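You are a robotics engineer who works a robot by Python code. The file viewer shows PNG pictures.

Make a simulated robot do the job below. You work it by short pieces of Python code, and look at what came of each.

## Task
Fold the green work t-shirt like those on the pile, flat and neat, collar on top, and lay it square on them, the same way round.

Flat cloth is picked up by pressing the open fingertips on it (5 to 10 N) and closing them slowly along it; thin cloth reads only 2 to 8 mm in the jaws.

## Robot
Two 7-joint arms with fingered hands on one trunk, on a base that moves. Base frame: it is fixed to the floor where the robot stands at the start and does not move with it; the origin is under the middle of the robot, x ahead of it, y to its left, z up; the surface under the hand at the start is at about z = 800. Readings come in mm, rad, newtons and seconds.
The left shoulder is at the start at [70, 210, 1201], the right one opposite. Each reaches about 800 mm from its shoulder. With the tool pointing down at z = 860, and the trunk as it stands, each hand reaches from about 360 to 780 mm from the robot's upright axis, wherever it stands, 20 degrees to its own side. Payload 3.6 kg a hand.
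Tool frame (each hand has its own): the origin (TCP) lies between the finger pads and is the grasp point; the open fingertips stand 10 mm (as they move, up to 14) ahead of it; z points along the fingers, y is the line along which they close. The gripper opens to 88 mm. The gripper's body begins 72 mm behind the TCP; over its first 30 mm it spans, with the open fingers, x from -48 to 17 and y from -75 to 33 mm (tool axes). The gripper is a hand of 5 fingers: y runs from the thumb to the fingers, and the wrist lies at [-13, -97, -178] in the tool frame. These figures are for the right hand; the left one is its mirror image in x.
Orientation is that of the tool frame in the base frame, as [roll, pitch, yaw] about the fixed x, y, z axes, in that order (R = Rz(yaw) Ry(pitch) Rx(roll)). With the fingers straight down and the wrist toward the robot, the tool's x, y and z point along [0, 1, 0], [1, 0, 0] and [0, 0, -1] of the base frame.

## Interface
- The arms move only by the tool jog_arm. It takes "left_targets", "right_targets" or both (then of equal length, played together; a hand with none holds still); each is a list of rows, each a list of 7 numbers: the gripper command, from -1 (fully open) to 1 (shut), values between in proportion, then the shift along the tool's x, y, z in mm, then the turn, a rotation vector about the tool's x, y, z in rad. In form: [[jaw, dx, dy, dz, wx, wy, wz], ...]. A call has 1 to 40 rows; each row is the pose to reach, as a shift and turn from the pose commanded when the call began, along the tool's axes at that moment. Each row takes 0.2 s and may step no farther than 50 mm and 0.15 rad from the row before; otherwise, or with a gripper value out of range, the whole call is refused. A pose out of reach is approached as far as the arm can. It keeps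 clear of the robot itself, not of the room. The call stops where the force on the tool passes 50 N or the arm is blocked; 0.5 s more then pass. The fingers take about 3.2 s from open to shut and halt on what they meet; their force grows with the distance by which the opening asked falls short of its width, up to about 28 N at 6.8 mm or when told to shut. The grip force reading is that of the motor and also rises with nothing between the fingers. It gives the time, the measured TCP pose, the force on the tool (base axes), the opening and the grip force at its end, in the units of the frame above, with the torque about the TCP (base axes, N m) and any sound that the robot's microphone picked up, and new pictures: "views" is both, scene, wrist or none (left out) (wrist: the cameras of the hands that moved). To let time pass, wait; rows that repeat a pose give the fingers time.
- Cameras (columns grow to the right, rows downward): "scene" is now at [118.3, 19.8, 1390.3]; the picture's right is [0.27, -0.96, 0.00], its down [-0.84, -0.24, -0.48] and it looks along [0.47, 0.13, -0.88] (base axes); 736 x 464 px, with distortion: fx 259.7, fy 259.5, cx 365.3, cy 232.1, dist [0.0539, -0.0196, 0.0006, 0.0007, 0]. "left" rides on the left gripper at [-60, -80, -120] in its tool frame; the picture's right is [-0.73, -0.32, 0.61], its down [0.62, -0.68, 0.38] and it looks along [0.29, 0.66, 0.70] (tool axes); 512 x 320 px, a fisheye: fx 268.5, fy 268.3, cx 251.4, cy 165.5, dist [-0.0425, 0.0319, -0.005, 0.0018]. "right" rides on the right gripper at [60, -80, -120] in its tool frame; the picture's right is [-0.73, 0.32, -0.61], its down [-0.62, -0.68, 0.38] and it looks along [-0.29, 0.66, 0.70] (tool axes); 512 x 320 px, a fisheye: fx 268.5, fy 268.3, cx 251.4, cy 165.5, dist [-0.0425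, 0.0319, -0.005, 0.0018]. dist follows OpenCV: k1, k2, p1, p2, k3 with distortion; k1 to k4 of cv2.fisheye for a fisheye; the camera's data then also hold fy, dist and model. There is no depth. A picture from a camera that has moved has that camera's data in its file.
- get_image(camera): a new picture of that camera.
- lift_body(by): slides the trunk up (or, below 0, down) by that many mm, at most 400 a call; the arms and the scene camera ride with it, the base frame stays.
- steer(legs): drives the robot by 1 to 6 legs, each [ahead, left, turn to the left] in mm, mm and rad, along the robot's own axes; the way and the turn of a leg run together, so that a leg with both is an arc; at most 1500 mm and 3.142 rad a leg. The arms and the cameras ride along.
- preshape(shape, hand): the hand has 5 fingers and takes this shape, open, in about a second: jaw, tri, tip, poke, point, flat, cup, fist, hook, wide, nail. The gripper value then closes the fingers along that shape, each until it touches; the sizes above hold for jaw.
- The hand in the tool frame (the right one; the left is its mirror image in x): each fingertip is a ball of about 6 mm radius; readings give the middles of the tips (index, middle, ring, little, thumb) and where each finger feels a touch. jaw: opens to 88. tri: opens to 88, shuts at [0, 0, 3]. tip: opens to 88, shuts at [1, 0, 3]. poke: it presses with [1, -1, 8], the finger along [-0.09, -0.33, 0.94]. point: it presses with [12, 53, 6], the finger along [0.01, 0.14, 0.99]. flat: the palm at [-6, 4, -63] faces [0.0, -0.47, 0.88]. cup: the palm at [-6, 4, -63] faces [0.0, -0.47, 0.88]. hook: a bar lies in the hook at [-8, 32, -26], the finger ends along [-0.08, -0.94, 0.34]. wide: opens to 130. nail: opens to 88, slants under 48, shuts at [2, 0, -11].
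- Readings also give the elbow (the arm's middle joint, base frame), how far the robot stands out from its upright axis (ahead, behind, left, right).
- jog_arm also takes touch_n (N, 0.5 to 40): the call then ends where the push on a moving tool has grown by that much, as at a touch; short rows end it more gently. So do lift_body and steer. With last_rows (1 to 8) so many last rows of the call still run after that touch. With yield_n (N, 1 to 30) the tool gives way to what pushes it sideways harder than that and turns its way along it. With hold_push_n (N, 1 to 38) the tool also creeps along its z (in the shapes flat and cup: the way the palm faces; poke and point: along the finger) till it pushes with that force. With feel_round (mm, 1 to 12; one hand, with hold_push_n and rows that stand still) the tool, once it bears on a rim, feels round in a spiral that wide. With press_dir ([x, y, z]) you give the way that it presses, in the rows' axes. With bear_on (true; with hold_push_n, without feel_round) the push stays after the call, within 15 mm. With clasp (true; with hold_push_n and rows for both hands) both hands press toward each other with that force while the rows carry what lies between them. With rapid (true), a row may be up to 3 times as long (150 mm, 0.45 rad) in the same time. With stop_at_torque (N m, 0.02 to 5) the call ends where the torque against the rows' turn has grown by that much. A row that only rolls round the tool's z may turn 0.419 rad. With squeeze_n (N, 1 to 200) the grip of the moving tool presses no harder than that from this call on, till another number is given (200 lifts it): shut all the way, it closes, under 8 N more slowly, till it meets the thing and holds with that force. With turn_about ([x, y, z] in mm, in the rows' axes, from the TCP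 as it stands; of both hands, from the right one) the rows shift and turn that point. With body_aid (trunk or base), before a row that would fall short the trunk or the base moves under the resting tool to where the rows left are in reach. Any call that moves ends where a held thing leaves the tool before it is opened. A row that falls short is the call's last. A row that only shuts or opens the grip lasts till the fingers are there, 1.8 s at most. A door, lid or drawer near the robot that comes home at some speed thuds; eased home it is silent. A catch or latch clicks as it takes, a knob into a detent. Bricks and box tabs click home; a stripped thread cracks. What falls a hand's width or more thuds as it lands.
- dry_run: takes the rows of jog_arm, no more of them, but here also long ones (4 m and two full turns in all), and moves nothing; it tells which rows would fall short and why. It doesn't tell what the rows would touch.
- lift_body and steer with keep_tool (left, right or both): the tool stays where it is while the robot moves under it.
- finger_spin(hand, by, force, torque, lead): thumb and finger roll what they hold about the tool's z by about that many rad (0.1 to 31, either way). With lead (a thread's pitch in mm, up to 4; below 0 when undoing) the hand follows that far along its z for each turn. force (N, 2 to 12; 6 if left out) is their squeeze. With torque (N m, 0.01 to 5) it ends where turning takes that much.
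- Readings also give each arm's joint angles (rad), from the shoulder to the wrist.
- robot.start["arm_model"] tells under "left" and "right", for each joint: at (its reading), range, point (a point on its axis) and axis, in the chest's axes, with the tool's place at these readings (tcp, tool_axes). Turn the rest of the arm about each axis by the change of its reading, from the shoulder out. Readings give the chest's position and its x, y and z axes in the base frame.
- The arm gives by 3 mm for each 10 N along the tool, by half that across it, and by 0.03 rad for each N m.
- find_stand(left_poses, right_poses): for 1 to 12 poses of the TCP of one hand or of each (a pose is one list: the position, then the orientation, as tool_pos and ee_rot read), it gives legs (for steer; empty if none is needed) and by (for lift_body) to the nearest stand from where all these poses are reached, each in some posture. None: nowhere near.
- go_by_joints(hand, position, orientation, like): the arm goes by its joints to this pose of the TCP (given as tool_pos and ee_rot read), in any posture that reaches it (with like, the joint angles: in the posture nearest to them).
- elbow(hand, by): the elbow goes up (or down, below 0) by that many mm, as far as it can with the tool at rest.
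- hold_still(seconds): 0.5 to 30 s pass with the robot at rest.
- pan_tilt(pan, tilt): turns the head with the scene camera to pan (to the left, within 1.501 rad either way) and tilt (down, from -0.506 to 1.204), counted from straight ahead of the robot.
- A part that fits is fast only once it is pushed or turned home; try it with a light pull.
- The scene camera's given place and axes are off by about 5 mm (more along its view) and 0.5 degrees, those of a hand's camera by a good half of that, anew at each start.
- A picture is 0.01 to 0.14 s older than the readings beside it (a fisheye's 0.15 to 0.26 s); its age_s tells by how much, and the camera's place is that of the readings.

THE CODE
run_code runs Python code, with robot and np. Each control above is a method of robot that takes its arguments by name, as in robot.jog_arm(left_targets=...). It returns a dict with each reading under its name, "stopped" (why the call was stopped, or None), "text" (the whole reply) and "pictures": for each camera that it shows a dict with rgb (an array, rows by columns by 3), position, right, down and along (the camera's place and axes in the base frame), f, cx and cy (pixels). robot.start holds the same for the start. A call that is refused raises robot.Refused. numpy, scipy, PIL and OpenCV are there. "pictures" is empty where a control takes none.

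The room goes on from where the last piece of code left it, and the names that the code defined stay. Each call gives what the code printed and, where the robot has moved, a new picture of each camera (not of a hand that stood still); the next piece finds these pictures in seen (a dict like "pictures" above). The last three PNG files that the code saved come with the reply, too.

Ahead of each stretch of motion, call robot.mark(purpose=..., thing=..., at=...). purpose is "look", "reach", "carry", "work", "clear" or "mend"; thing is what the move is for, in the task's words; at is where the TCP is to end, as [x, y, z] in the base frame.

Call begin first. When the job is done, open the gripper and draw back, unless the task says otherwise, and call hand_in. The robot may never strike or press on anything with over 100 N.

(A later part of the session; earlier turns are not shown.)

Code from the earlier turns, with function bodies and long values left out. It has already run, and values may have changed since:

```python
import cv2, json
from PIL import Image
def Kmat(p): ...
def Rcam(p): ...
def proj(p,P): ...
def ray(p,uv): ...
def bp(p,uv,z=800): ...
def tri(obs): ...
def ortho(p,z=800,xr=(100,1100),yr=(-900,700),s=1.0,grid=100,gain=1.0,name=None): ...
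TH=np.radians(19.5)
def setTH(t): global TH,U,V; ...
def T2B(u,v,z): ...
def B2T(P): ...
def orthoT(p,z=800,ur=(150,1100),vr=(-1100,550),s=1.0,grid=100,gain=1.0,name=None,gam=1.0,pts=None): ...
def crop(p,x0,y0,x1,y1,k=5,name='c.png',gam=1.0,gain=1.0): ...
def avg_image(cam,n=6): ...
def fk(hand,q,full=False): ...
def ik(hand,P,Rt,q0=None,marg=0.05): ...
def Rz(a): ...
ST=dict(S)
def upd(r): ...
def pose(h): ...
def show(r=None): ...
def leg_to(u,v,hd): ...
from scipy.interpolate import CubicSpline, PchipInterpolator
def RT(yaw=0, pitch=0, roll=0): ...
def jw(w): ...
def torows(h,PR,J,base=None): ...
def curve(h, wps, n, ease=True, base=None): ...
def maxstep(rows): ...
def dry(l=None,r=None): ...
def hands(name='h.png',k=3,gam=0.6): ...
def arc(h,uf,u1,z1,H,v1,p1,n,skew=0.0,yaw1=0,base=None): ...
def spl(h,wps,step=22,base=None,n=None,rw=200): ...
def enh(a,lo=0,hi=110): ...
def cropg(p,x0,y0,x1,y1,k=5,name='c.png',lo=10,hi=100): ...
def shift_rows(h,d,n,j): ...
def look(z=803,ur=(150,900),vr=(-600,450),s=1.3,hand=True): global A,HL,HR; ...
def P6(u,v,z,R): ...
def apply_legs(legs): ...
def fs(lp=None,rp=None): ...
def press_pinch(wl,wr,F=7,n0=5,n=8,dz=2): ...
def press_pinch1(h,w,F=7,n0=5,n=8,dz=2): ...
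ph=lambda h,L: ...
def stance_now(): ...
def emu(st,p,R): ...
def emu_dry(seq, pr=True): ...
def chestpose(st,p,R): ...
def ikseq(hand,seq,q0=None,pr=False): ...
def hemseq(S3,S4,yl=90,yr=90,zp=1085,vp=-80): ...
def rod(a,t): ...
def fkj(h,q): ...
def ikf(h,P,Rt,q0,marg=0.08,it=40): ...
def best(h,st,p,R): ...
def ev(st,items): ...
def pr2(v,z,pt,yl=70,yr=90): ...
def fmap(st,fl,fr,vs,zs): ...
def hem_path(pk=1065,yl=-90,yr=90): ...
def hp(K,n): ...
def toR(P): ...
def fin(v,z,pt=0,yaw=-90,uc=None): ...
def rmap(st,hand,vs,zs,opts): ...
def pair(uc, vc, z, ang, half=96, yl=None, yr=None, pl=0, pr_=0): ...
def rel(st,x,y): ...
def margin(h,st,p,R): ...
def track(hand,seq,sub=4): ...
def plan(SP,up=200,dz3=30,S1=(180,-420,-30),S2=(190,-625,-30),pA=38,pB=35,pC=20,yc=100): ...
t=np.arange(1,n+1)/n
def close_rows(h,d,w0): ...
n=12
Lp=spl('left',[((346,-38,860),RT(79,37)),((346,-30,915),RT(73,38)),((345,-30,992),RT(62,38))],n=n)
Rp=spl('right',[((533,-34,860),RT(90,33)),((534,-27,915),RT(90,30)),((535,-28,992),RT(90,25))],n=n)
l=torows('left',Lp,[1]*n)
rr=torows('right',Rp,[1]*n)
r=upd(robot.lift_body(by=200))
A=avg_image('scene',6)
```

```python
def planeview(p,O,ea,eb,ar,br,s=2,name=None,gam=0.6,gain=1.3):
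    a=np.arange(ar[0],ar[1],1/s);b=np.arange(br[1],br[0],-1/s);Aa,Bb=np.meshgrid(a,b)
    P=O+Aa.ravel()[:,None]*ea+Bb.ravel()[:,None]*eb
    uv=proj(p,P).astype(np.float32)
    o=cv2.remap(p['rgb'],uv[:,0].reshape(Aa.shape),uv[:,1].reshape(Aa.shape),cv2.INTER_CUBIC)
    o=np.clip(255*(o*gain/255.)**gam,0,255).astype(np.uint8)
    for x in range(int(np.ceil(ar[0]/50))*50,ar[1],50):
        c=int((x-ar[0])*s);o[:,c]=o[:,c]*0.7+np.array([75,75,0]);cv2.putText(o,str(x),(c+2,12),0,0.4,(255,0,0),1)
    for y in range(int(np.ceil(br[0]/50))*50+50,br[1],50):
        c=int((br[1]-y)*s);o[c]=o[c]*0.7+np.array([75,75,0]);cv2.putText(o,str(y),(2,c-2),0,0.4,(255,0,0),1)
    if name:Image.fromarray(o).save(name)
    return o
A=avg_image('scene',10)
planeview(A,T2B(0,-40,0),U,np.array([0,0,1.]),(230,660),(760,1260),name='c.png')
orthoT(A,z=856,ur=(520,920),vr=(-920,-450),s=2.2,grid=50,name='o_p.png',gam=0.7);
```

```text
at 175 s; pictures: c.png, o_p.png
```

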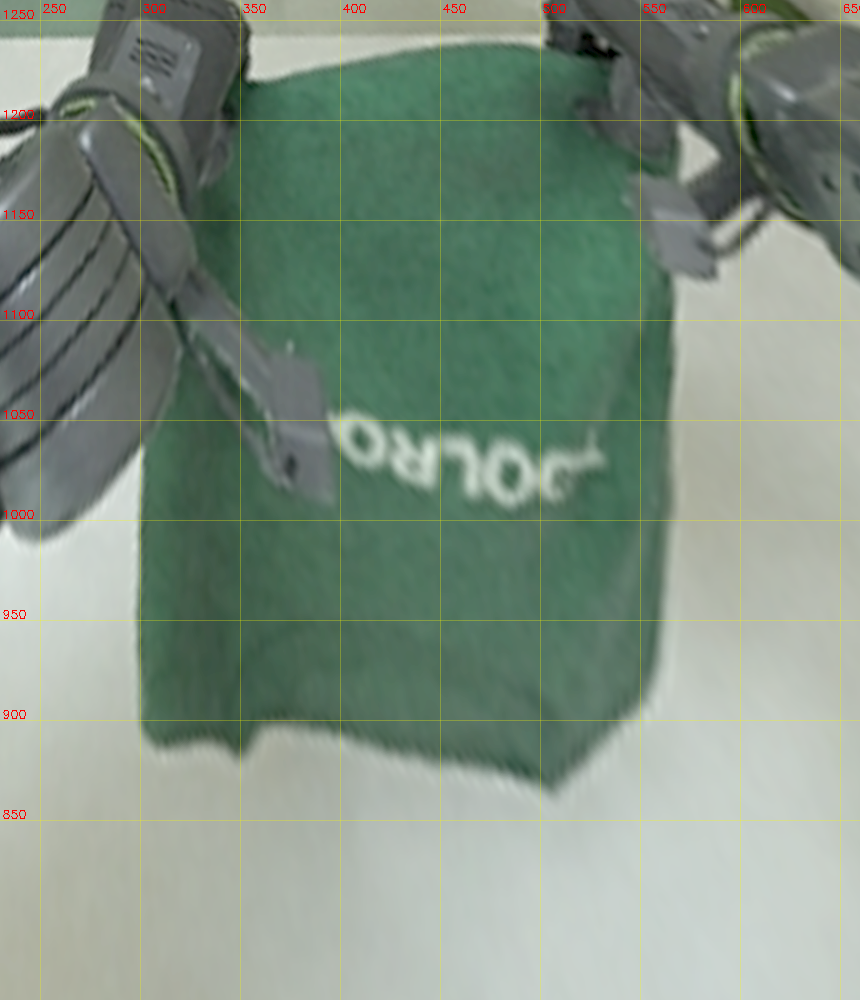

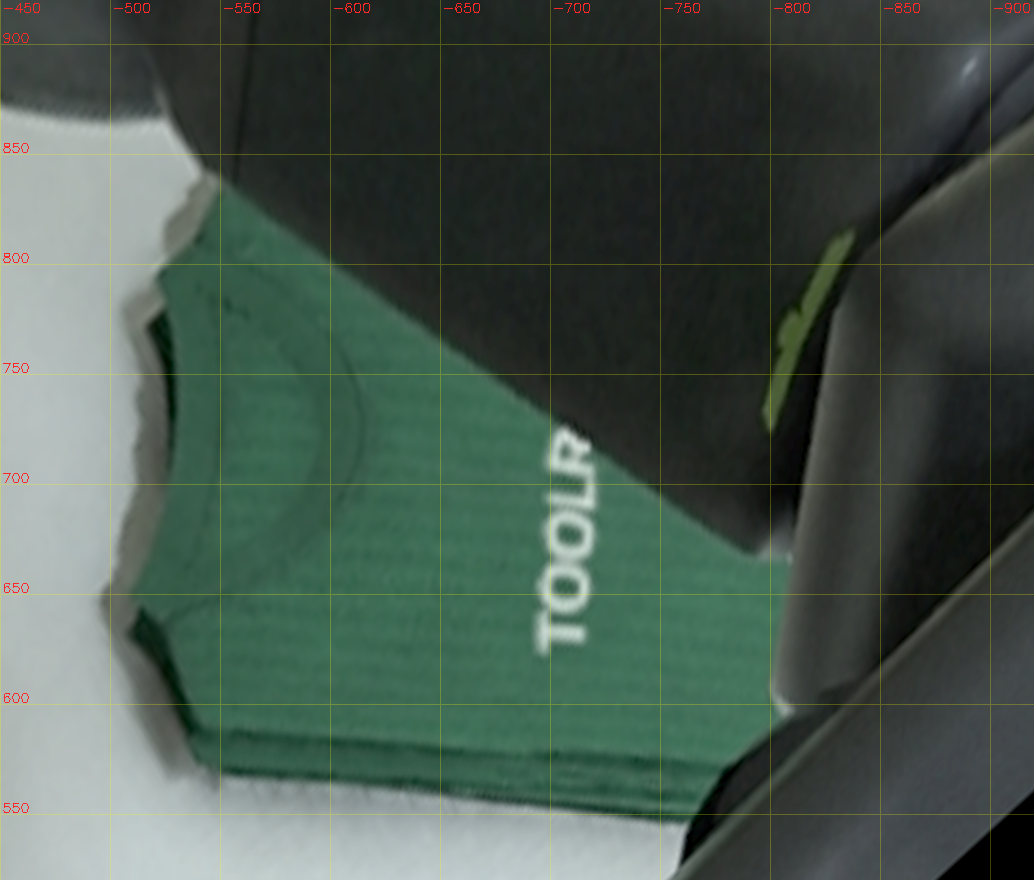

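```python
print(stance_now())
for h in ('left','right'):
    print(h, pose(h))
from PIL import Image
p=robot.get_image(camera='scene')
print(p.keys())
im=p['pictures']['scene']['rgb']
Image.fromarray(im).resize((1472,928),Image.LANCZOS).save('sc.png')
```

```text
(np.float64(137.14271732144886), np.float64(-557.8782439616097), np.float64(45.53070974734844), 199.0999999999999)
left (array([ 335.2,   88.5, 1190.4]), array([[-0.98927007,  0.11361054,  0.09185515],
       [ 0.14606753,  0.78203473,  0.6058762 ],
       [-0.003     ,  0.61279224, -0.79023836]]))
right (array([ 515.3,  154.2, 1188.8]), array([[-0.94385529, -0.29711779, -0.1444237 ],
       [-0.3302623 ,  0.85922026,  0.39072671],
       [ 0.00799991,  0.41648718, -0.90910639]]))
dict_keys(['stopped', 'text', 'taken', 'pictures'])
at 175 s; pictures: sc.png
```

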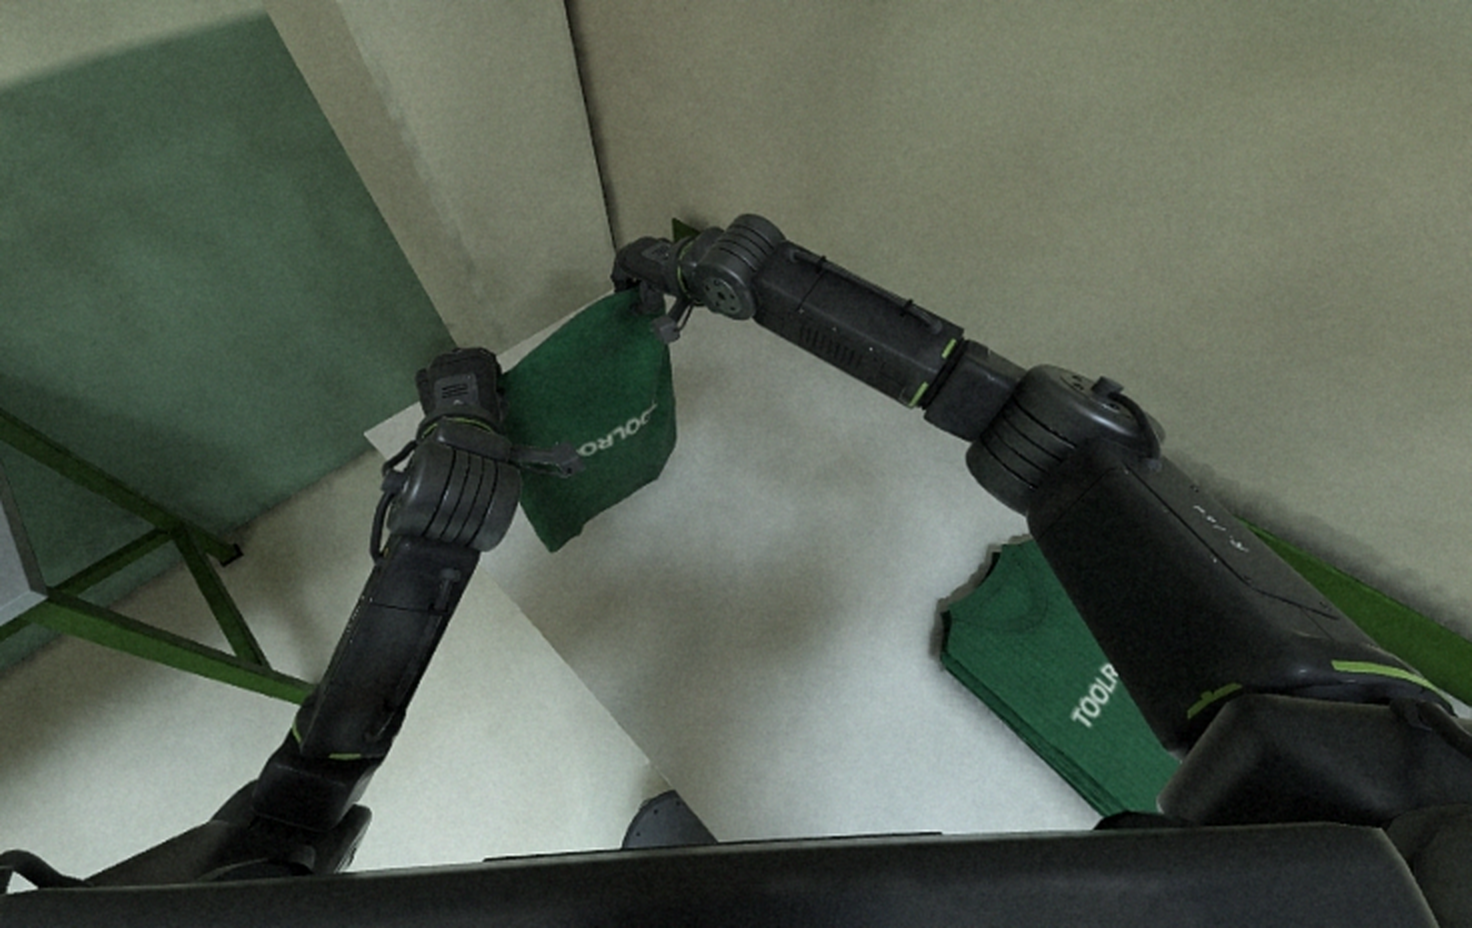

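```python
SPu=stance_now(); h=SPu[2]
S1=(180,-420,-30,200)
def torel(st,u,v):
    a=np.radians(st[2]);d=np.array([u-st[0],v-st[1]]);return (d[0]*np.cos(a)+d[1]*np.sin(a),-d[0]*np.sin(a)+d[1]*np.cos(a))
x1,y1=torel(S1,720,-455);print(x1,y1)
dh=h-S1[2]
# parameter path: centre (rel x,y), z, ang, yl, yr, pl, pr
c0=(B2T(pose('left')[0])+B2T(pose('right')[0]))/2
x0,y0=torel(SPu,c0[0],c0[1]);print(x0,y0,c0)
K=np.array([[x0,y0,c0[2],90.3,62,90,38,25],
            [575,135,1192,h+15,h-12,h+15,35,15],
            [555,125,1195,h-25,h-40,h-10,20,0],
            [x1,y1,1195,-95+dh,-92+dh,-48+dh,5,-15]])
s=np.array([0,0.28,0.63,1.0])
f=PchipInterpolator(s,K)
n=24
t=np.arange(1,n+1)/n;t=0.4*t+0.6*(3*t**2-2*t**3)
PL=[];PRr=[]
for x in t:
    k=f(x)
    a,b=pair(*rel(SPu,k[0],k[1]),k[2],k[3],yl=k[4],yr=k[5],pl=k[6],pr_=k[7])
    PL.append((T2B(*a[0]),a[1]));PRr.append((T2B(*b[0]),b[1]))
l=torows('left',PL,[1]*n);rr=torows('right',PRr,[1]*n)
print(maxstep(l),maxstep(rr))
print(dry(l,rr))
for (a,_),(b,_) in list(zip(PL,PRr))[::3]: print(B2T(a).round(),B2T(b).round())
```

```text
485.1537180435969 239.6891108675446
591.5640136700445 154.39942593995508 [ 441.36575645  -27.56182195 1189.6       ]
(np.float64(11.3), np.float64(0.089)) (np.float64(25.5), np.float64(0.088))
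every row is in reach
True
[ 346.  -27. 1190.] [ 538.  -33. 1190.]
[ 349.  -20. 1191.] [ 537.  -57. 1191.]
[ 357.   -9. 1192.] [ 531.  -91. 1192.]
[ 372.    4. 1193.] [ 514. -125. 1193.]
[ 394.   14. 1195.] [ 487. -154. 1195.]
[ 406.   18. 1195.] [ 444. -170. 1195.]
[ 385.   31. 1195.] [ 373. -161. 1195.]
[ 354.   42. 1195.] [ 305. -144. 1195.]
at 175 s; pictures: scene
```

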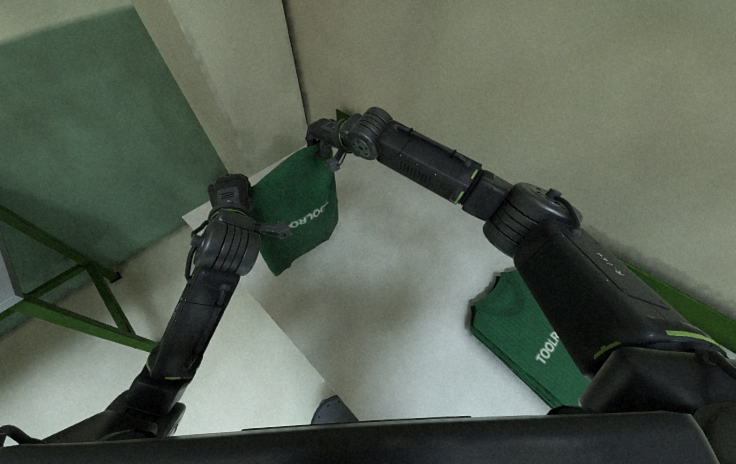

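```python
robot.mark(purpose='carry',thing='folded green t-shirt',at=[float(x) for x in T2B(720,-455,1195)])
r=upd(robot.jog_arm(left_targets=l,right_targets=rr,views='both'));show(r)
A=avg_image('scene',4)
Image.fromarray(A['rgb'].astype('uint8')).resize((1472,928),Image.LANCZOS).save('sc.png')
```

```text
left T [ 336.4   46.8 1195.8] rot [3.049, -0.005, 1.618] F [-0.9, -1.7, -0.7] w 0.0 g 27.9 q [1.002, 0.949, -0.801, 1.442, 1.714, -1.262, -0.794]
right T [ 271.6 -133.1 1194.9] rot [-2.883, 0.002, 2.388] F [0.7, 1.0, 0.4] w 7.6 g 27.6 q [1.888, -0.353, -1.864, 1.403, 1.588, -1.408, 2.059]
robot T [ 137.1 -557.9] head 45.5 chest [316.6, -474.4, 1398.1] t 179.9
at 180 s; pictures: scene, right, left, sc.png
```

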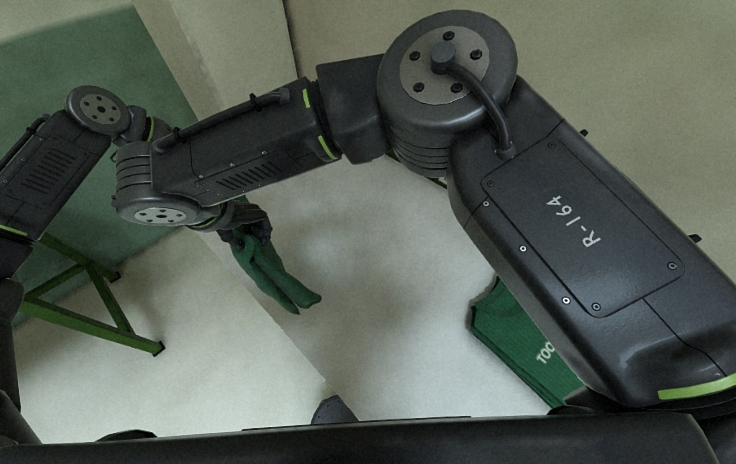

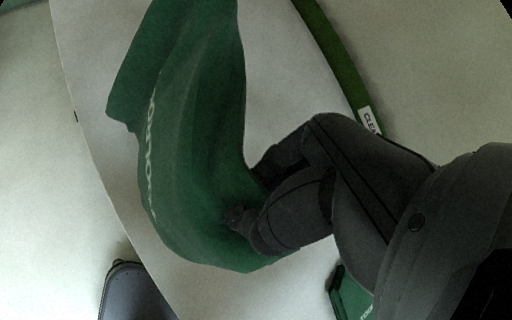

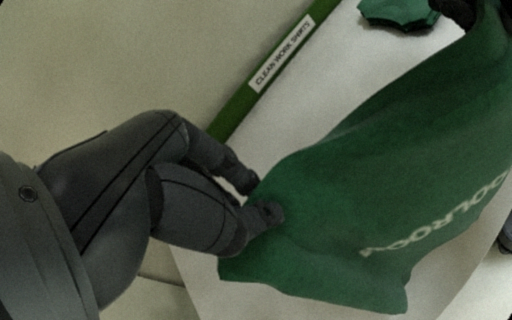

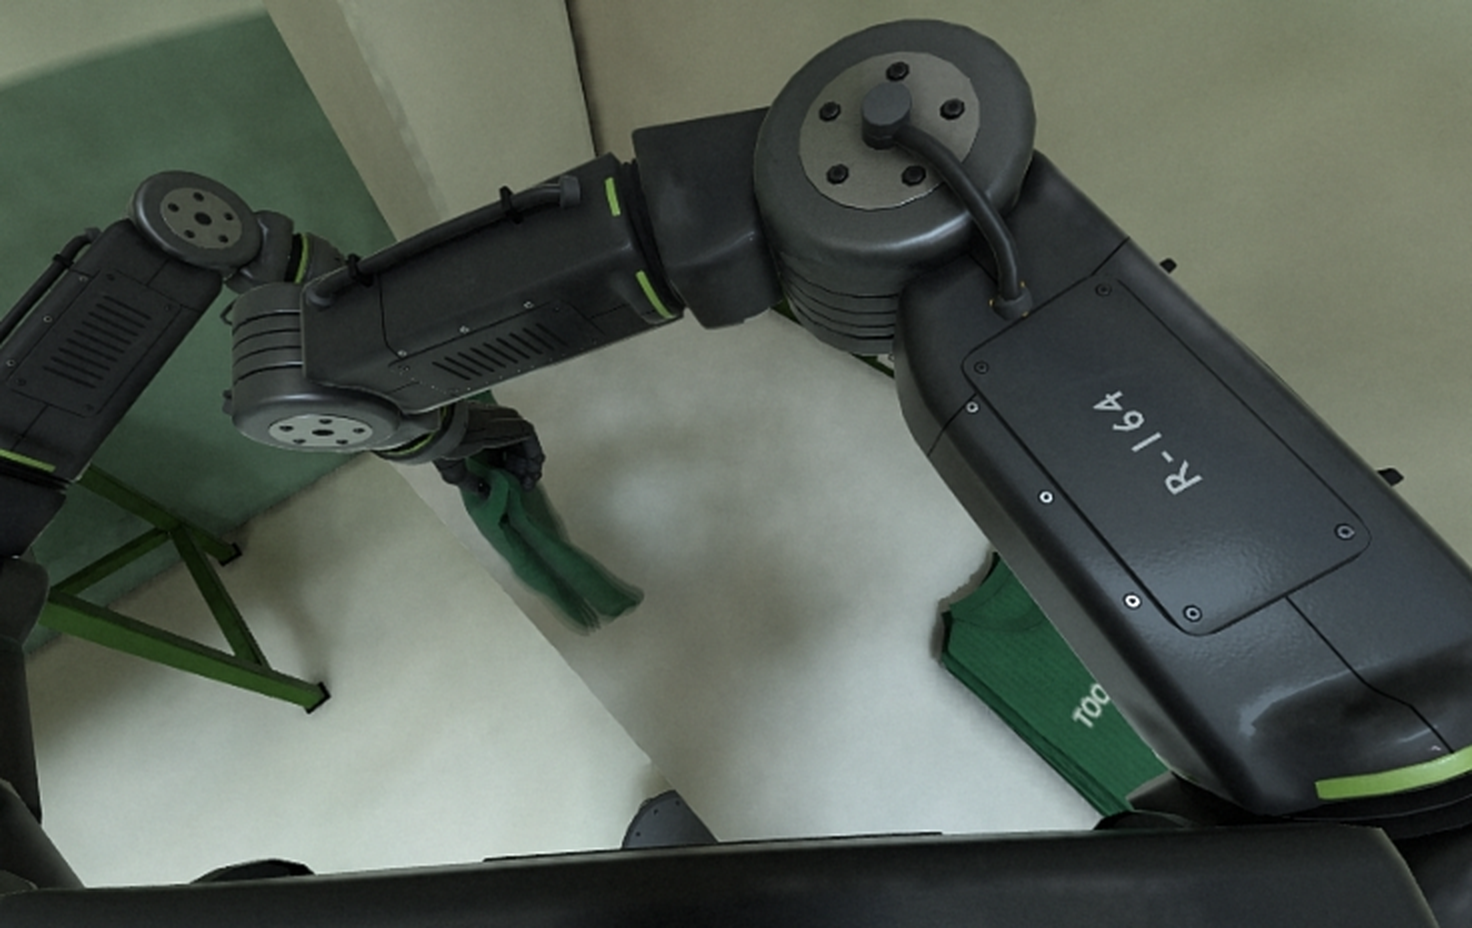

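```python
print(r['text'])
HL=avg_image('left',5);HR=avg_image('right',5);A=avg_image('scene',6)
Image.fromarray(cropg(HL,0,0,512,320,3,None,0,130)).save('hl.png')
Image.fromarray(cropg(HR,0,0,512,320,3,None,0,150)).save('hr.png')
Image.fromarray(cropg(A,130,130,370,340,5,None,0,140)).save('sc.png')
```

```text
t: 179.9
left_tool_pos: [301.5, 156.4, 1195.8]
left_ee_rot: [3.049, -0.005, 1.618]
left_contact_force: [-0.9, -1.7, -0.7]
left_wrist_torque: [-0.02, -0.06, -0.09]
left_width: 0.0
left_grip_force: 27.9
left_shape: jaw
left_fingertips: [[-5.7, 12.4, 4.5], [11.5, 5.5, 3.0], [23.0, 0.1, 0.7], [36.7, 1.8, -10.2], [-8.6, -4.3, 1.0]]
left_joint angles: [1.002, 0.949, -0.801, 1.442, 1.714, -1.262, -0.794]
left_elbow: [14.0, -69.0, 1310.0]
right_tool_pos: [300.4, -34.8, 1194.9]
right_ee_rot: [-2.883, 0.002, 2.388]
right_contact_force: [0.7, 1.0, 0.4]
right_wrist_torque: [0.15, 0.06, -0.01]
right_width: 7.6
right_grip_force: 27.6
right_shape: jaw
right_fingertips: [[3.3, 13.0, 3.2], [-9.7, 8.7, 3.6], [-23.4, 5.4, -0.6], [-35.9, 6.9, -11.3], [1.7, -3.2, -1.2]]
right_joint angles: [1.888, -0.353, -1.864, 1.403, 1.588, -1.408, 2.059]
right_elbow: [530.0, -206.0, 1477.0]
left joints allow a turn about the tool's z of: [0.524, -2.793]
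right joints allow a turn about the tool's z of: [0.0, -2.793]
trunk travel left (down, up): [-934.0, 6.0]
robot x, y, heading: [315.5, -480.1, 1.135]
stands out: [620.0, 270.0, 520.0, 280.0]
chest position: [316.6, -474.4, 1398.1]
chest axes: [[0.4177, 0.9086, -0.0028], [-0.9086, 0.4177, -0.0027], [-0.0013, 0.0037, 1.0]]
head pan, tilt: [-0.049, 0.949]
at 182 s; pictures: hl.png, hr.png, sc.png
```

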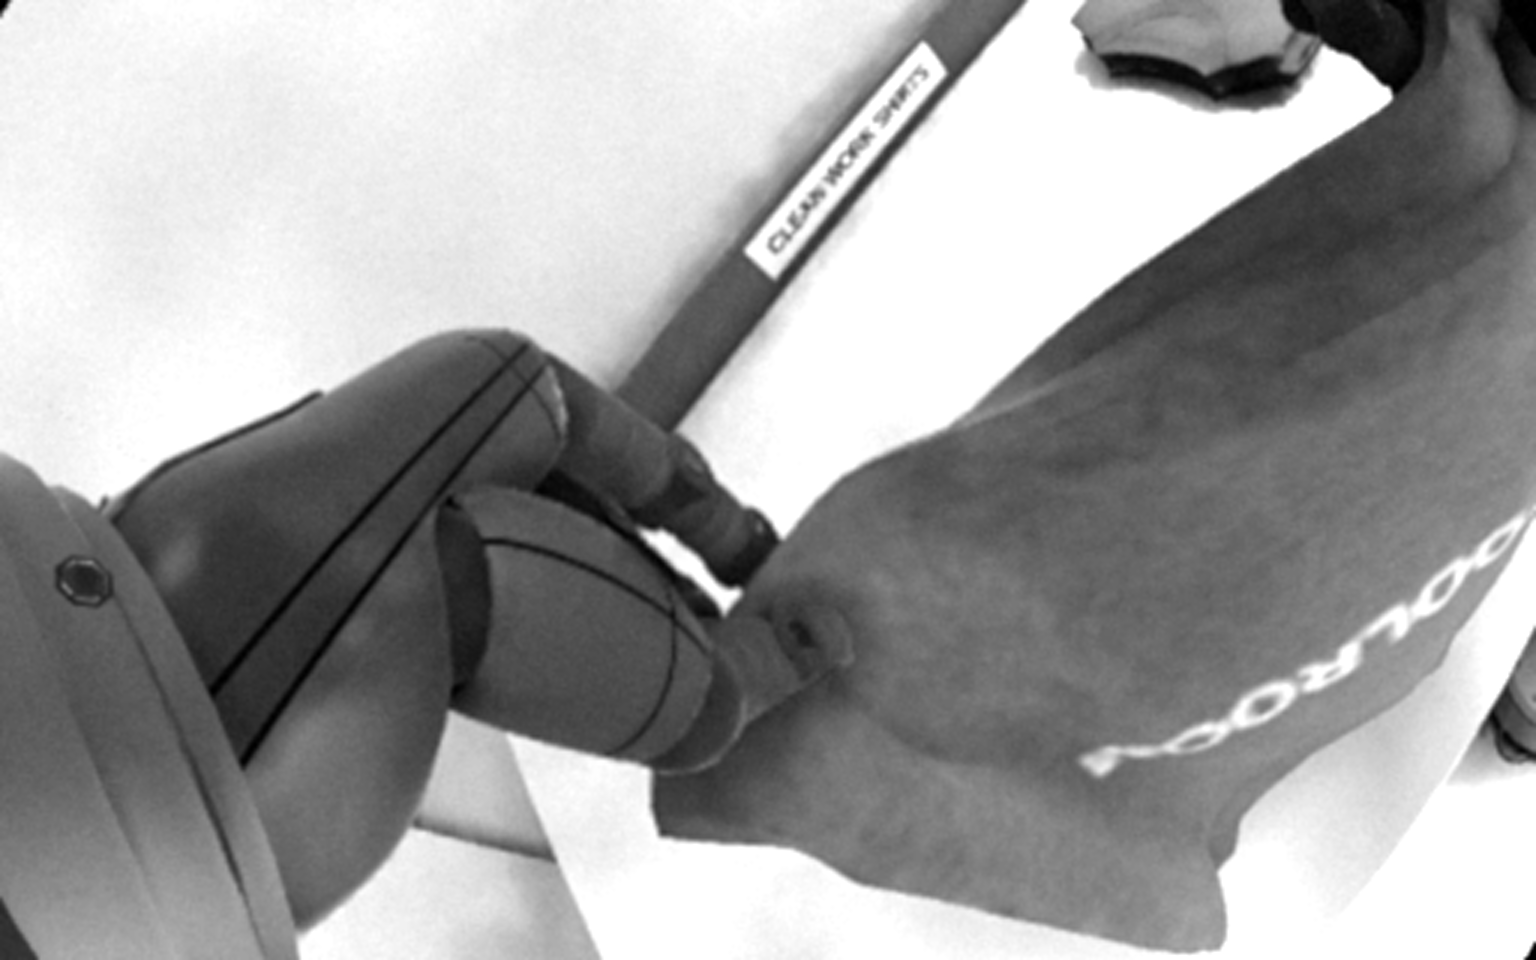

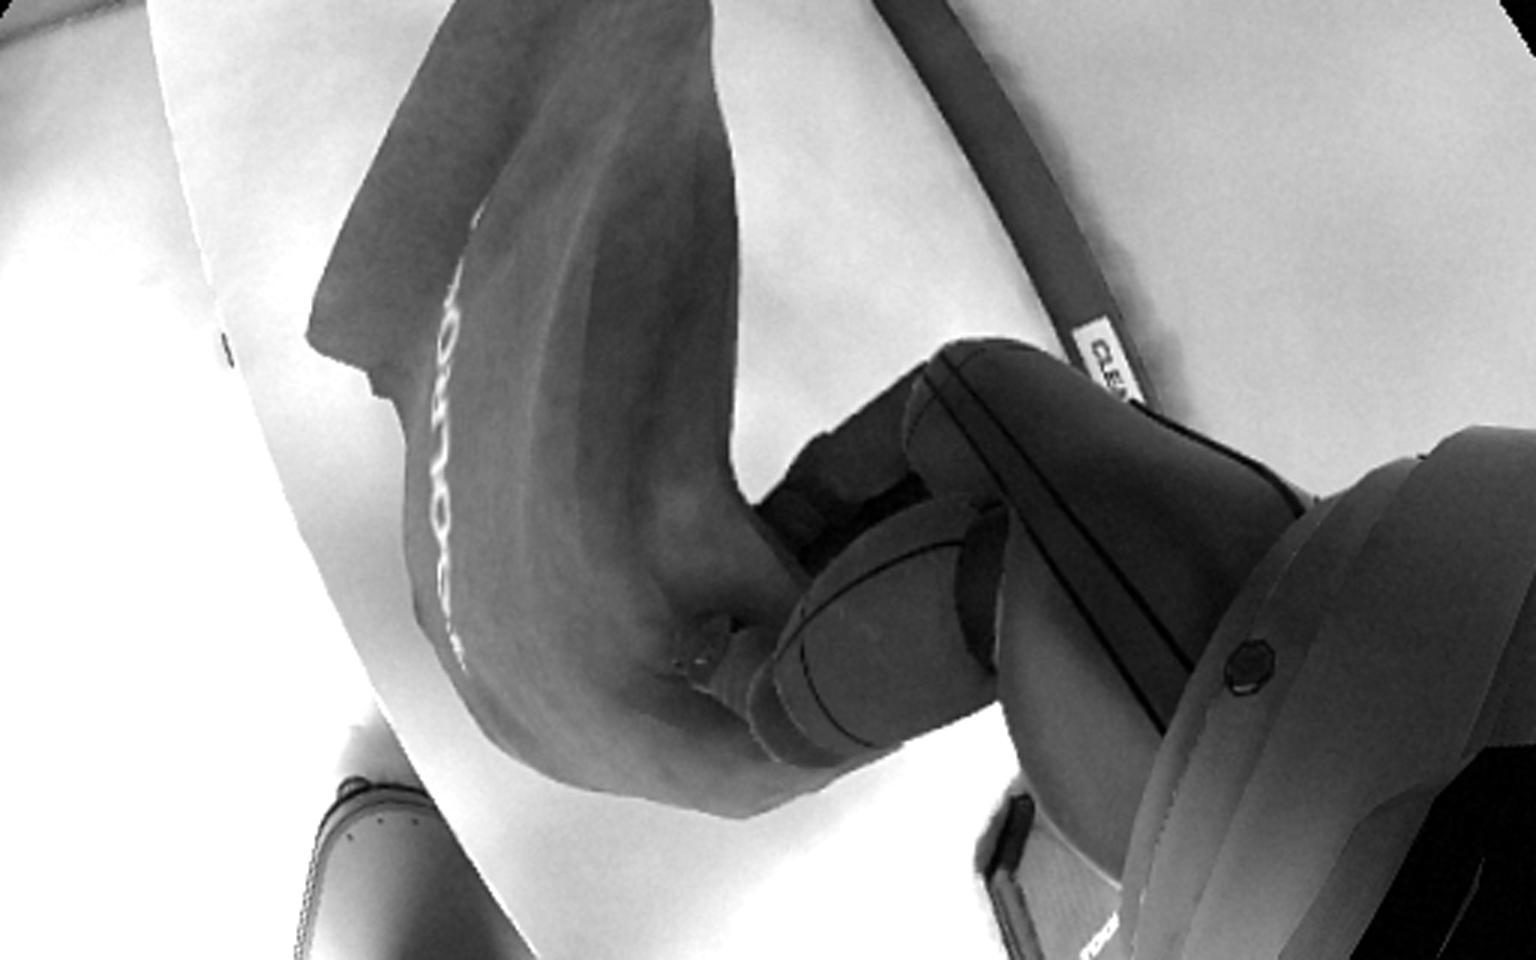

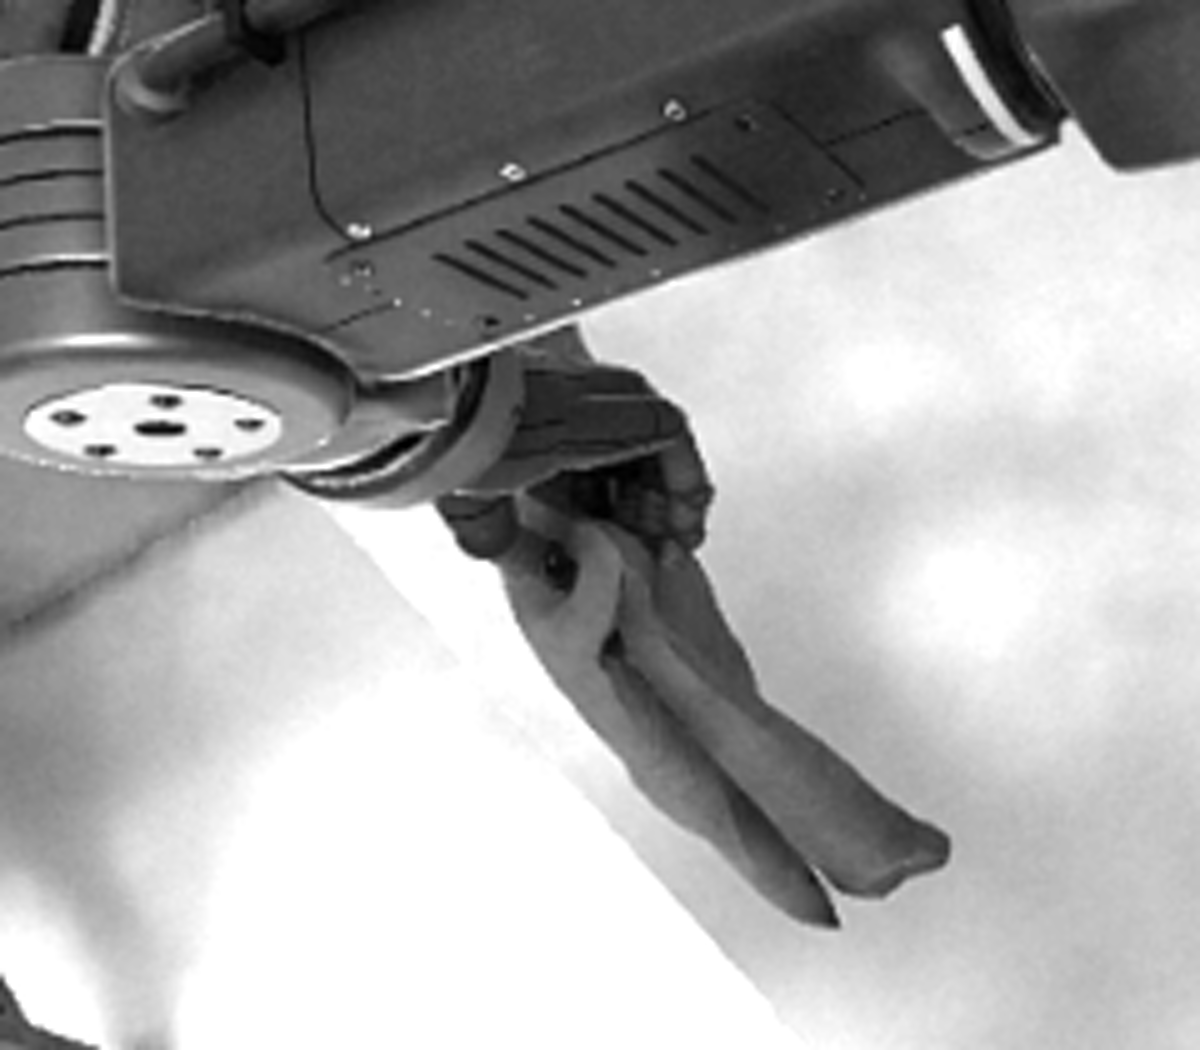

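```python
leg=leg_to(180,-420,-30);print(leg)
# check the arc
st=stance_now()
for f_ in (0.25,0.5,0.75,0.9,1):
    t=leg[2]*f_;M=np.array([[np.sin(t),-(1-np.cos(t))],[1-np.cos(t),np.sin(t)]])/t
    d=M@(np.array(leg[:2])*f_);p=rel(st,*d);s2=(p[0],p[1],st[2]+np.degrees(t))
    print(np.round(s2),np.round(rel(s2,x1,y1)))
```

```text
[65.75259022167072, 140.79902224649817, -1.3182595714594045]
[ 130. -520.   27.] [456. -88.]
[ 135. -482.    8.] [ 583. -179.]
[ 152. -447.  -11.] [ 675. -305.]
[ 168. -430.  -22.] [ 708. -393.]
[ 180. -420.  -30.] [ 720. -455.]
at 182 s; pictures: none, as the robot has not moved
```

```python
robot.mark(purpose='carry',thing='folded green t-shirt',at=[float(x) for x in T2B(720,-455,1195)])
r=upd(robot.steer(legs=[leg]));show(r)
print(r['left_fingertips'],r['right_fingertips'])
HL=avg_image('left',4);HR=avg_image('right',4);A=avg_image('scene',6)
Image.fromarray(np.hstack([cropg(HL,0,0,512,320,2,None,0,130),cropg(HR,0,0,512,320,2,None,0,150)])).save('h.png')
Image.fromarray(A['rgb'].astype('uint8')).resize((1472,928),Image.LANCZOS).save('sc.png')
```

```text
left T [ 816.5 -466.9 1196.5] rot [3.051, -0.005, 0.288] F [-3.0, 1.0, -0.2] w 0.0 g 27.6 q [1.002, 0.949, -0.799, 1.442, 1.714, -1.262, -0.792]
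right T [ 627.  -447.2 1195.5] rot [-2.883, 0.0, 1.058] F [1.0, -0.5, -0.6] w 7.3 g 28.0 q [1.888, -0.349, -1.864, 1.403, 1.588, -1.407, 2.058]
robot T [ 185.  -419.4] head -30.5 chest [316.3, -332.2, 1398.1] t 186.2
[[-3.7, 11.0, 5.5], [7.1, 2.9, 2.9], [22.6, -1.3, 1.3], [36.2, 1.9, -10.4], [-12.8, -1.1, 0.3]] [[5.4, 12.8, 3.5], [-9.0, 8.7, 2.6], [-23.4, 5.4, -0.6], [-36.2, 4.8, -10.6], [3.3, -1.7, -0.8]]
at 188 s; pictures: scene, right, left, sc.png
```

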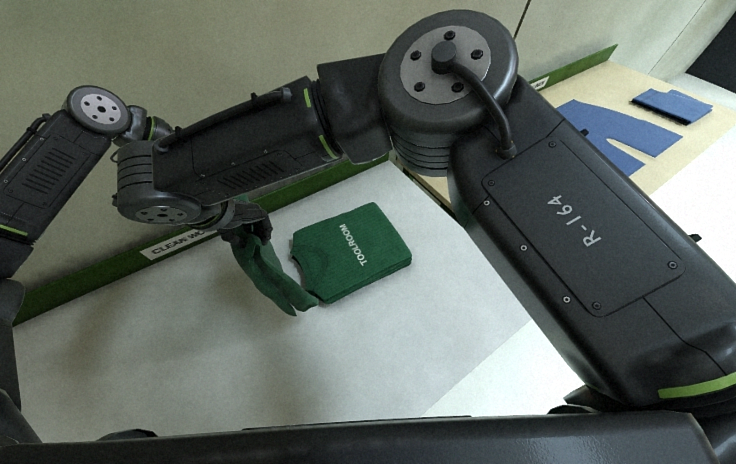

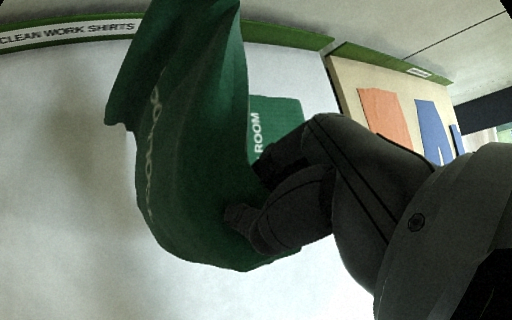

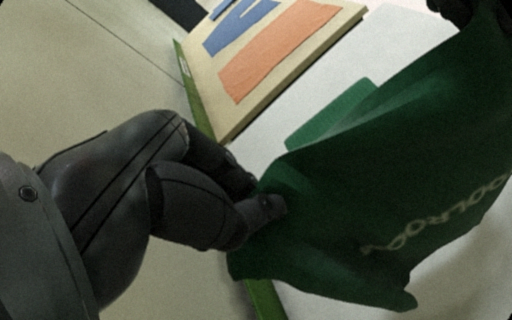

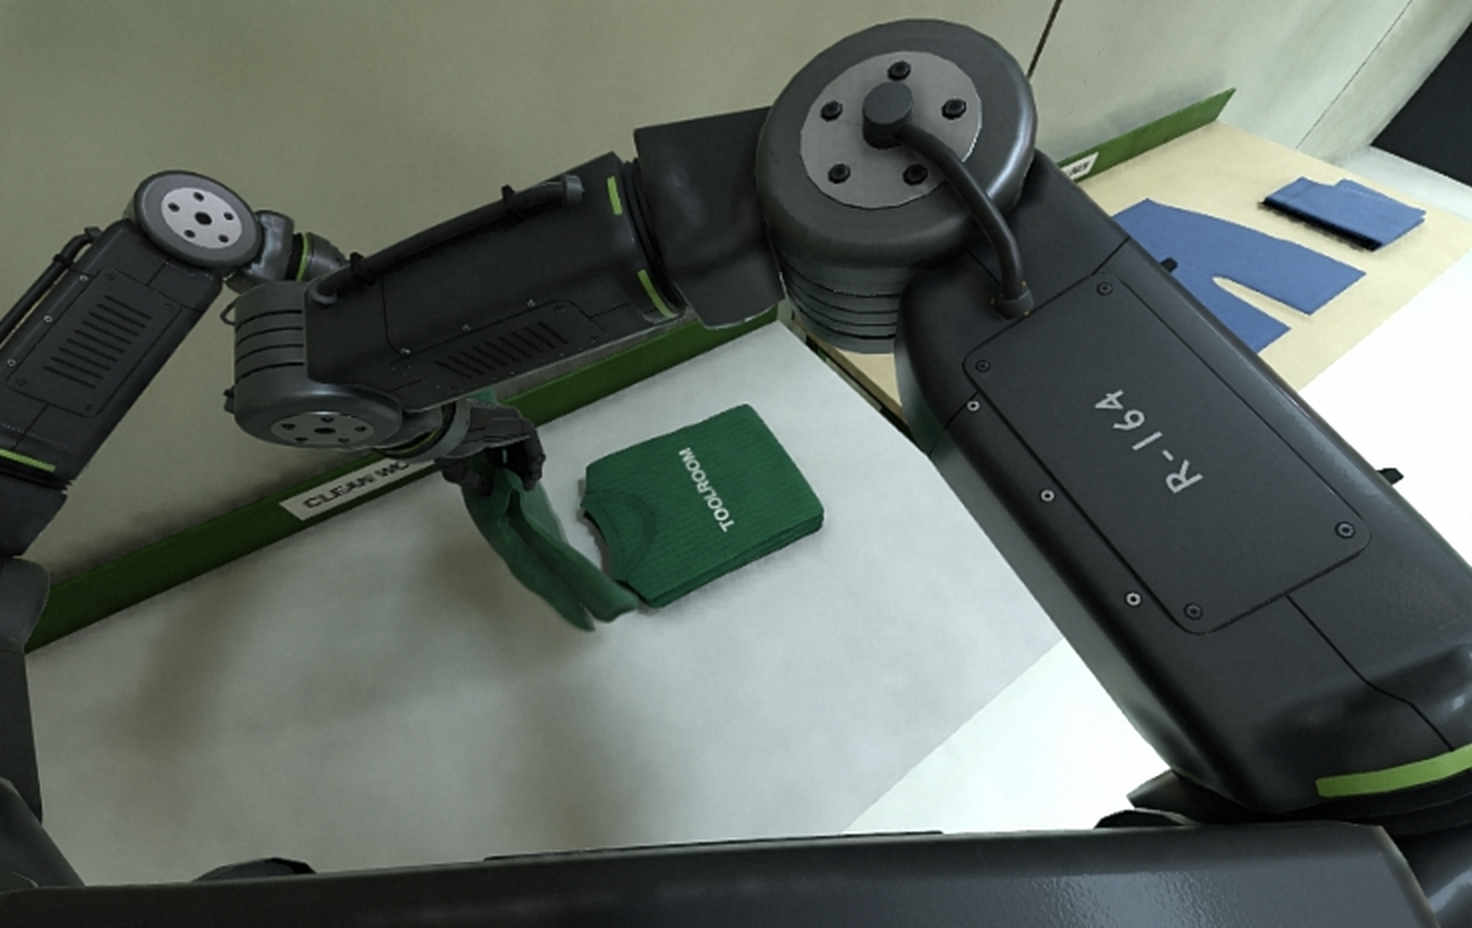

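```python
orthoT(A,z=856,ur=(500,920),vr=(-950,-350),s=2.2,name='o_s.png',gam=0.65)
cropg(A,205,185,425,335,6,'c.png',0,140);
```

```text
at 188 s; pictures: o_s.png, c.png
```

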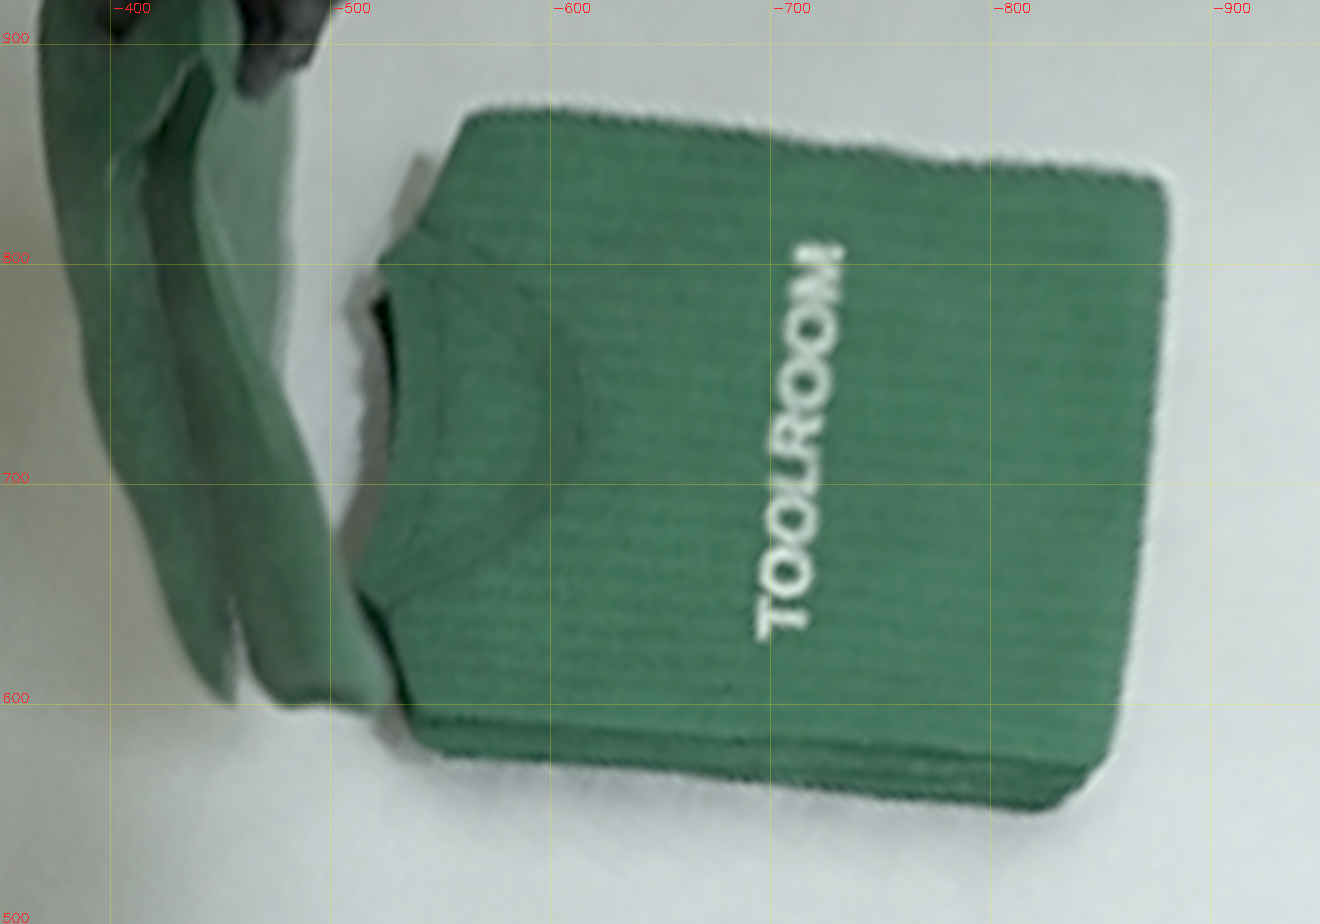

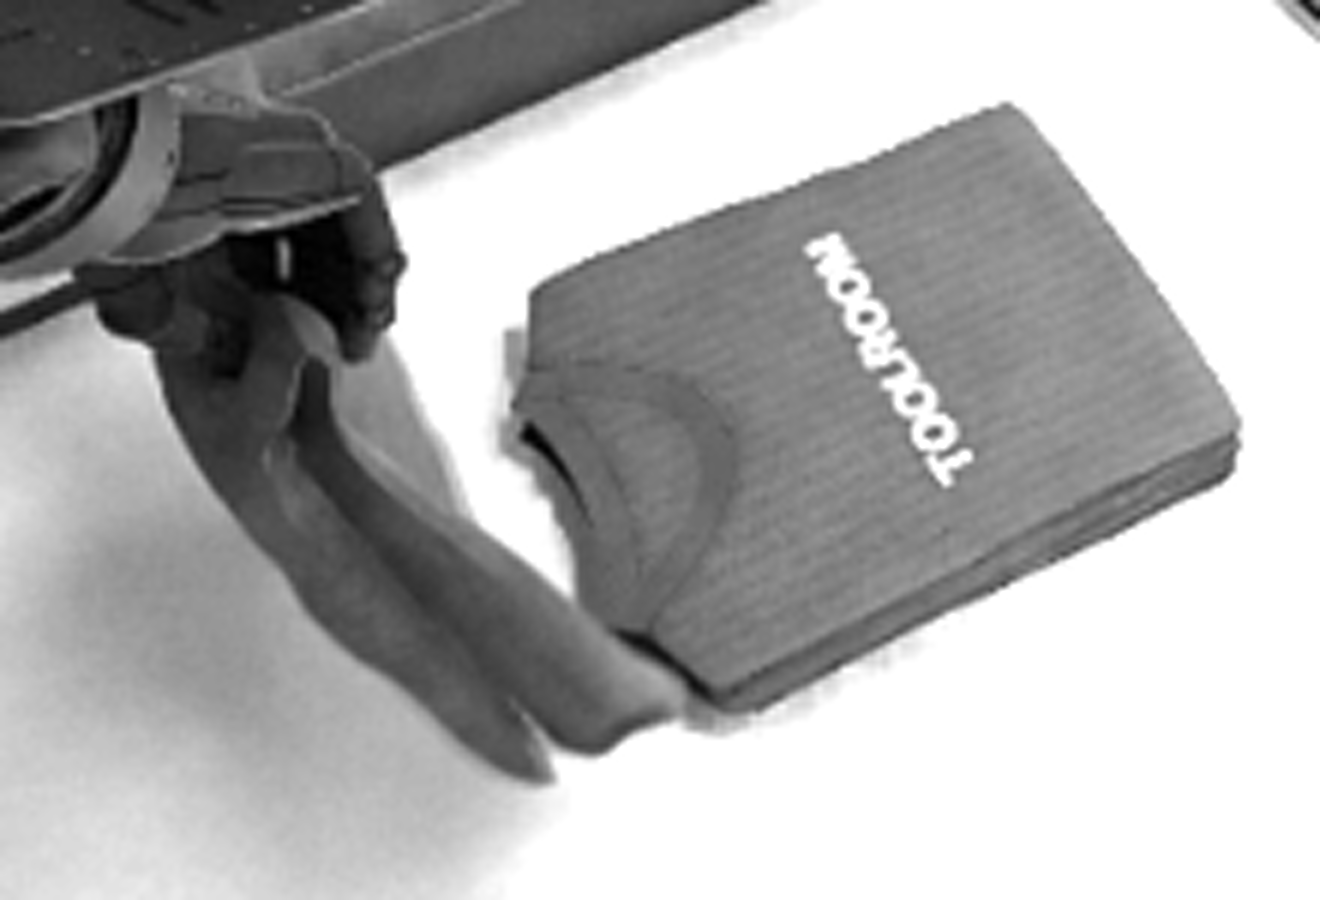

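```python
def path2(K,n,s=None,ease=0.5):
    # K rows: uc,vc,z,ang,half,yl,yr,pl,pr
    K=np.array(K,float)
    if s is None:
        d=np.linalg.norm(np.diff(K[:,:3],axis=0),axis=1);s=np.r_[0,np.cumsum(d)]/d.sum()
    f=PchipInterpolator(s,K);t=np.arange(1,n+1)/n;t=np.clip((1-ease)*t+ease*(3*t**2-2*t**3),0,1)
    PL=[];PR_=[]
    for x in t:
        k=f(x);a,b=pair(k[0],k[1],k[2],k[3],half=k[4],yl=k[5],yr=k[6],pl=k[7],pr_=k[8])
        PL.append((T2B(*a[0]),a[1]));PR_.append((T2B(*b[0]),b[1]))
    return torows('left',PL,[1]*n),torows('right',PR_,[1]*n)
def state2():
    (pl,Rl),(pr,Rr)=pose('left'),pose('right');a,b=B2T(pl),B2T(pr);c=(a+b)/2;d=a-b
    def yp(R):
        x=R[:,0];yaw=np.degrees(np.arctan2(x[1],x[0])-TH)-90;yaw=(yaw+180)%360-180
        return yaw,np.degrees(np.arcsin(R[2,1]))
    (yl,pl_),(yr,pr_)=yp(Rl),yp(Rr)
    return [c[0],c[1],c[2],np.degrees(np.arctan2(d[1],d[0]))-90,np.hypot(d[0],d[1])/2,yl,yr,pl_,pr_]
k0=state2();print(np.round(k0,1))
for ve,ze,ple in((-665,1050,8),(-675,1045,12),(-650,1065,5)):
    K=[k0,[730,-475,1170,-95,92,-92,-54,4,-15],[730,-545,1140,-95,92,-92,-62,4,-15],[720,ve,ze,-95,92,-92,-60,ple,-18]]
    l,rr=path2(K,18);print(ve,ze,maxstep(l),maxstep(rr));dry(l,rr)
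```

```text
[ 721.7 -457.1 1196.   -95.9   95.3  -93.   -48.9    5.2  -14.8]
-665 1050 (np.float64(18.1), np.float64(0.011)) (np.float64(18.1), np.float64(0.038))
every row is in reach
-675 1045 (np.float64(18.8), np.float64(0.018)) (np.float64(18.8), np.float64(0.039))
every row is in reach
-650 1065 (np.float64(16.9), np.float64(0.01)) (np.float64(16.9), np.float64(0.035))
every row is in reach
at 188 s; pictures: scene
```

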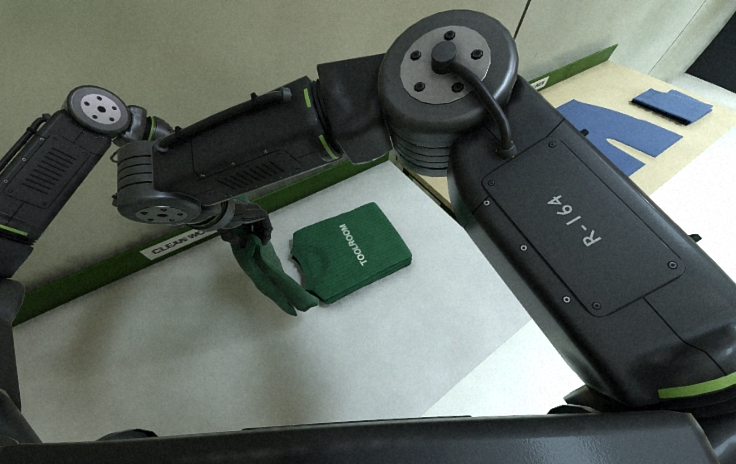

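```python
K=[k0,[730,-468,1166,-95,92,-92,-52,4,-15],[732,-500,1154,-95,92,-92,-58,4,-15],[729,-565,1135,-95,92,-92,-62,4,-15],[720,-668,1055,-95,92,-92,-60,9,-18]]
l,rr=path2(K,20);print(maxstep(l),maxstep(rr))
if dry(l,rr):
    robot.mark(purpose='carry',thing='folded green t-shirt onto the pile',at=[float(x) for x in T2B(720,-668,1055)])
    r=upd(robot.jog_arm(left_targets=l,right_targets=rr));show(r)
    print(r['left_fingertips'],r['right_fingertips'])
    A=avg_image('scene',4)
    Image.fromarray(A['rgb'].astype('uint8')).resize((1472,928),Image.LANCZOS).save('sc.png')
```

```text
(np.float64(16.5), np.float64(0.012)) (np.float64(16.5), np.float64(0.048))
every row is in reach
left T [ 812.5 -677.  1054.2] rot [2.983, 0.0, 0.307] F [-1.2, 1.4, -0.1] w 0.0 g 28.6 q [1.051, 0.298, -0.948, 0.744, 1.569, -0.948, -1.004]
right T [ 629.2 -660.7 1054.7] rot [-2.827, -0.002, 0.862] F [-1.1, 0.0, 0.6] w 6.3 g 27.8 q [1.59, 0.126, -2.051, 1.492, 1.288, -1.215, 2.007]
robot T [ 185.  -419.4] head -30.5 chest [317.9, -334.4, 1394.4] t 193.1
[[-3.7, 11.0, 5.5], [7.1, 2.9, 2.9], [22.6, -1.3, 1.3], [36.2, 1.9, -10.4], [-12.8, -1.1, 0.3]] [[5.4, 12.8, 3.5], [-8.2, 8.9, 3.4], [-23.4, 5.4, -0.6], [-36.2, 4.8, -10.6], [1.7, -2.1, 0.0]]
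at 194 s; pictures: scene, right, left, sc.png
```

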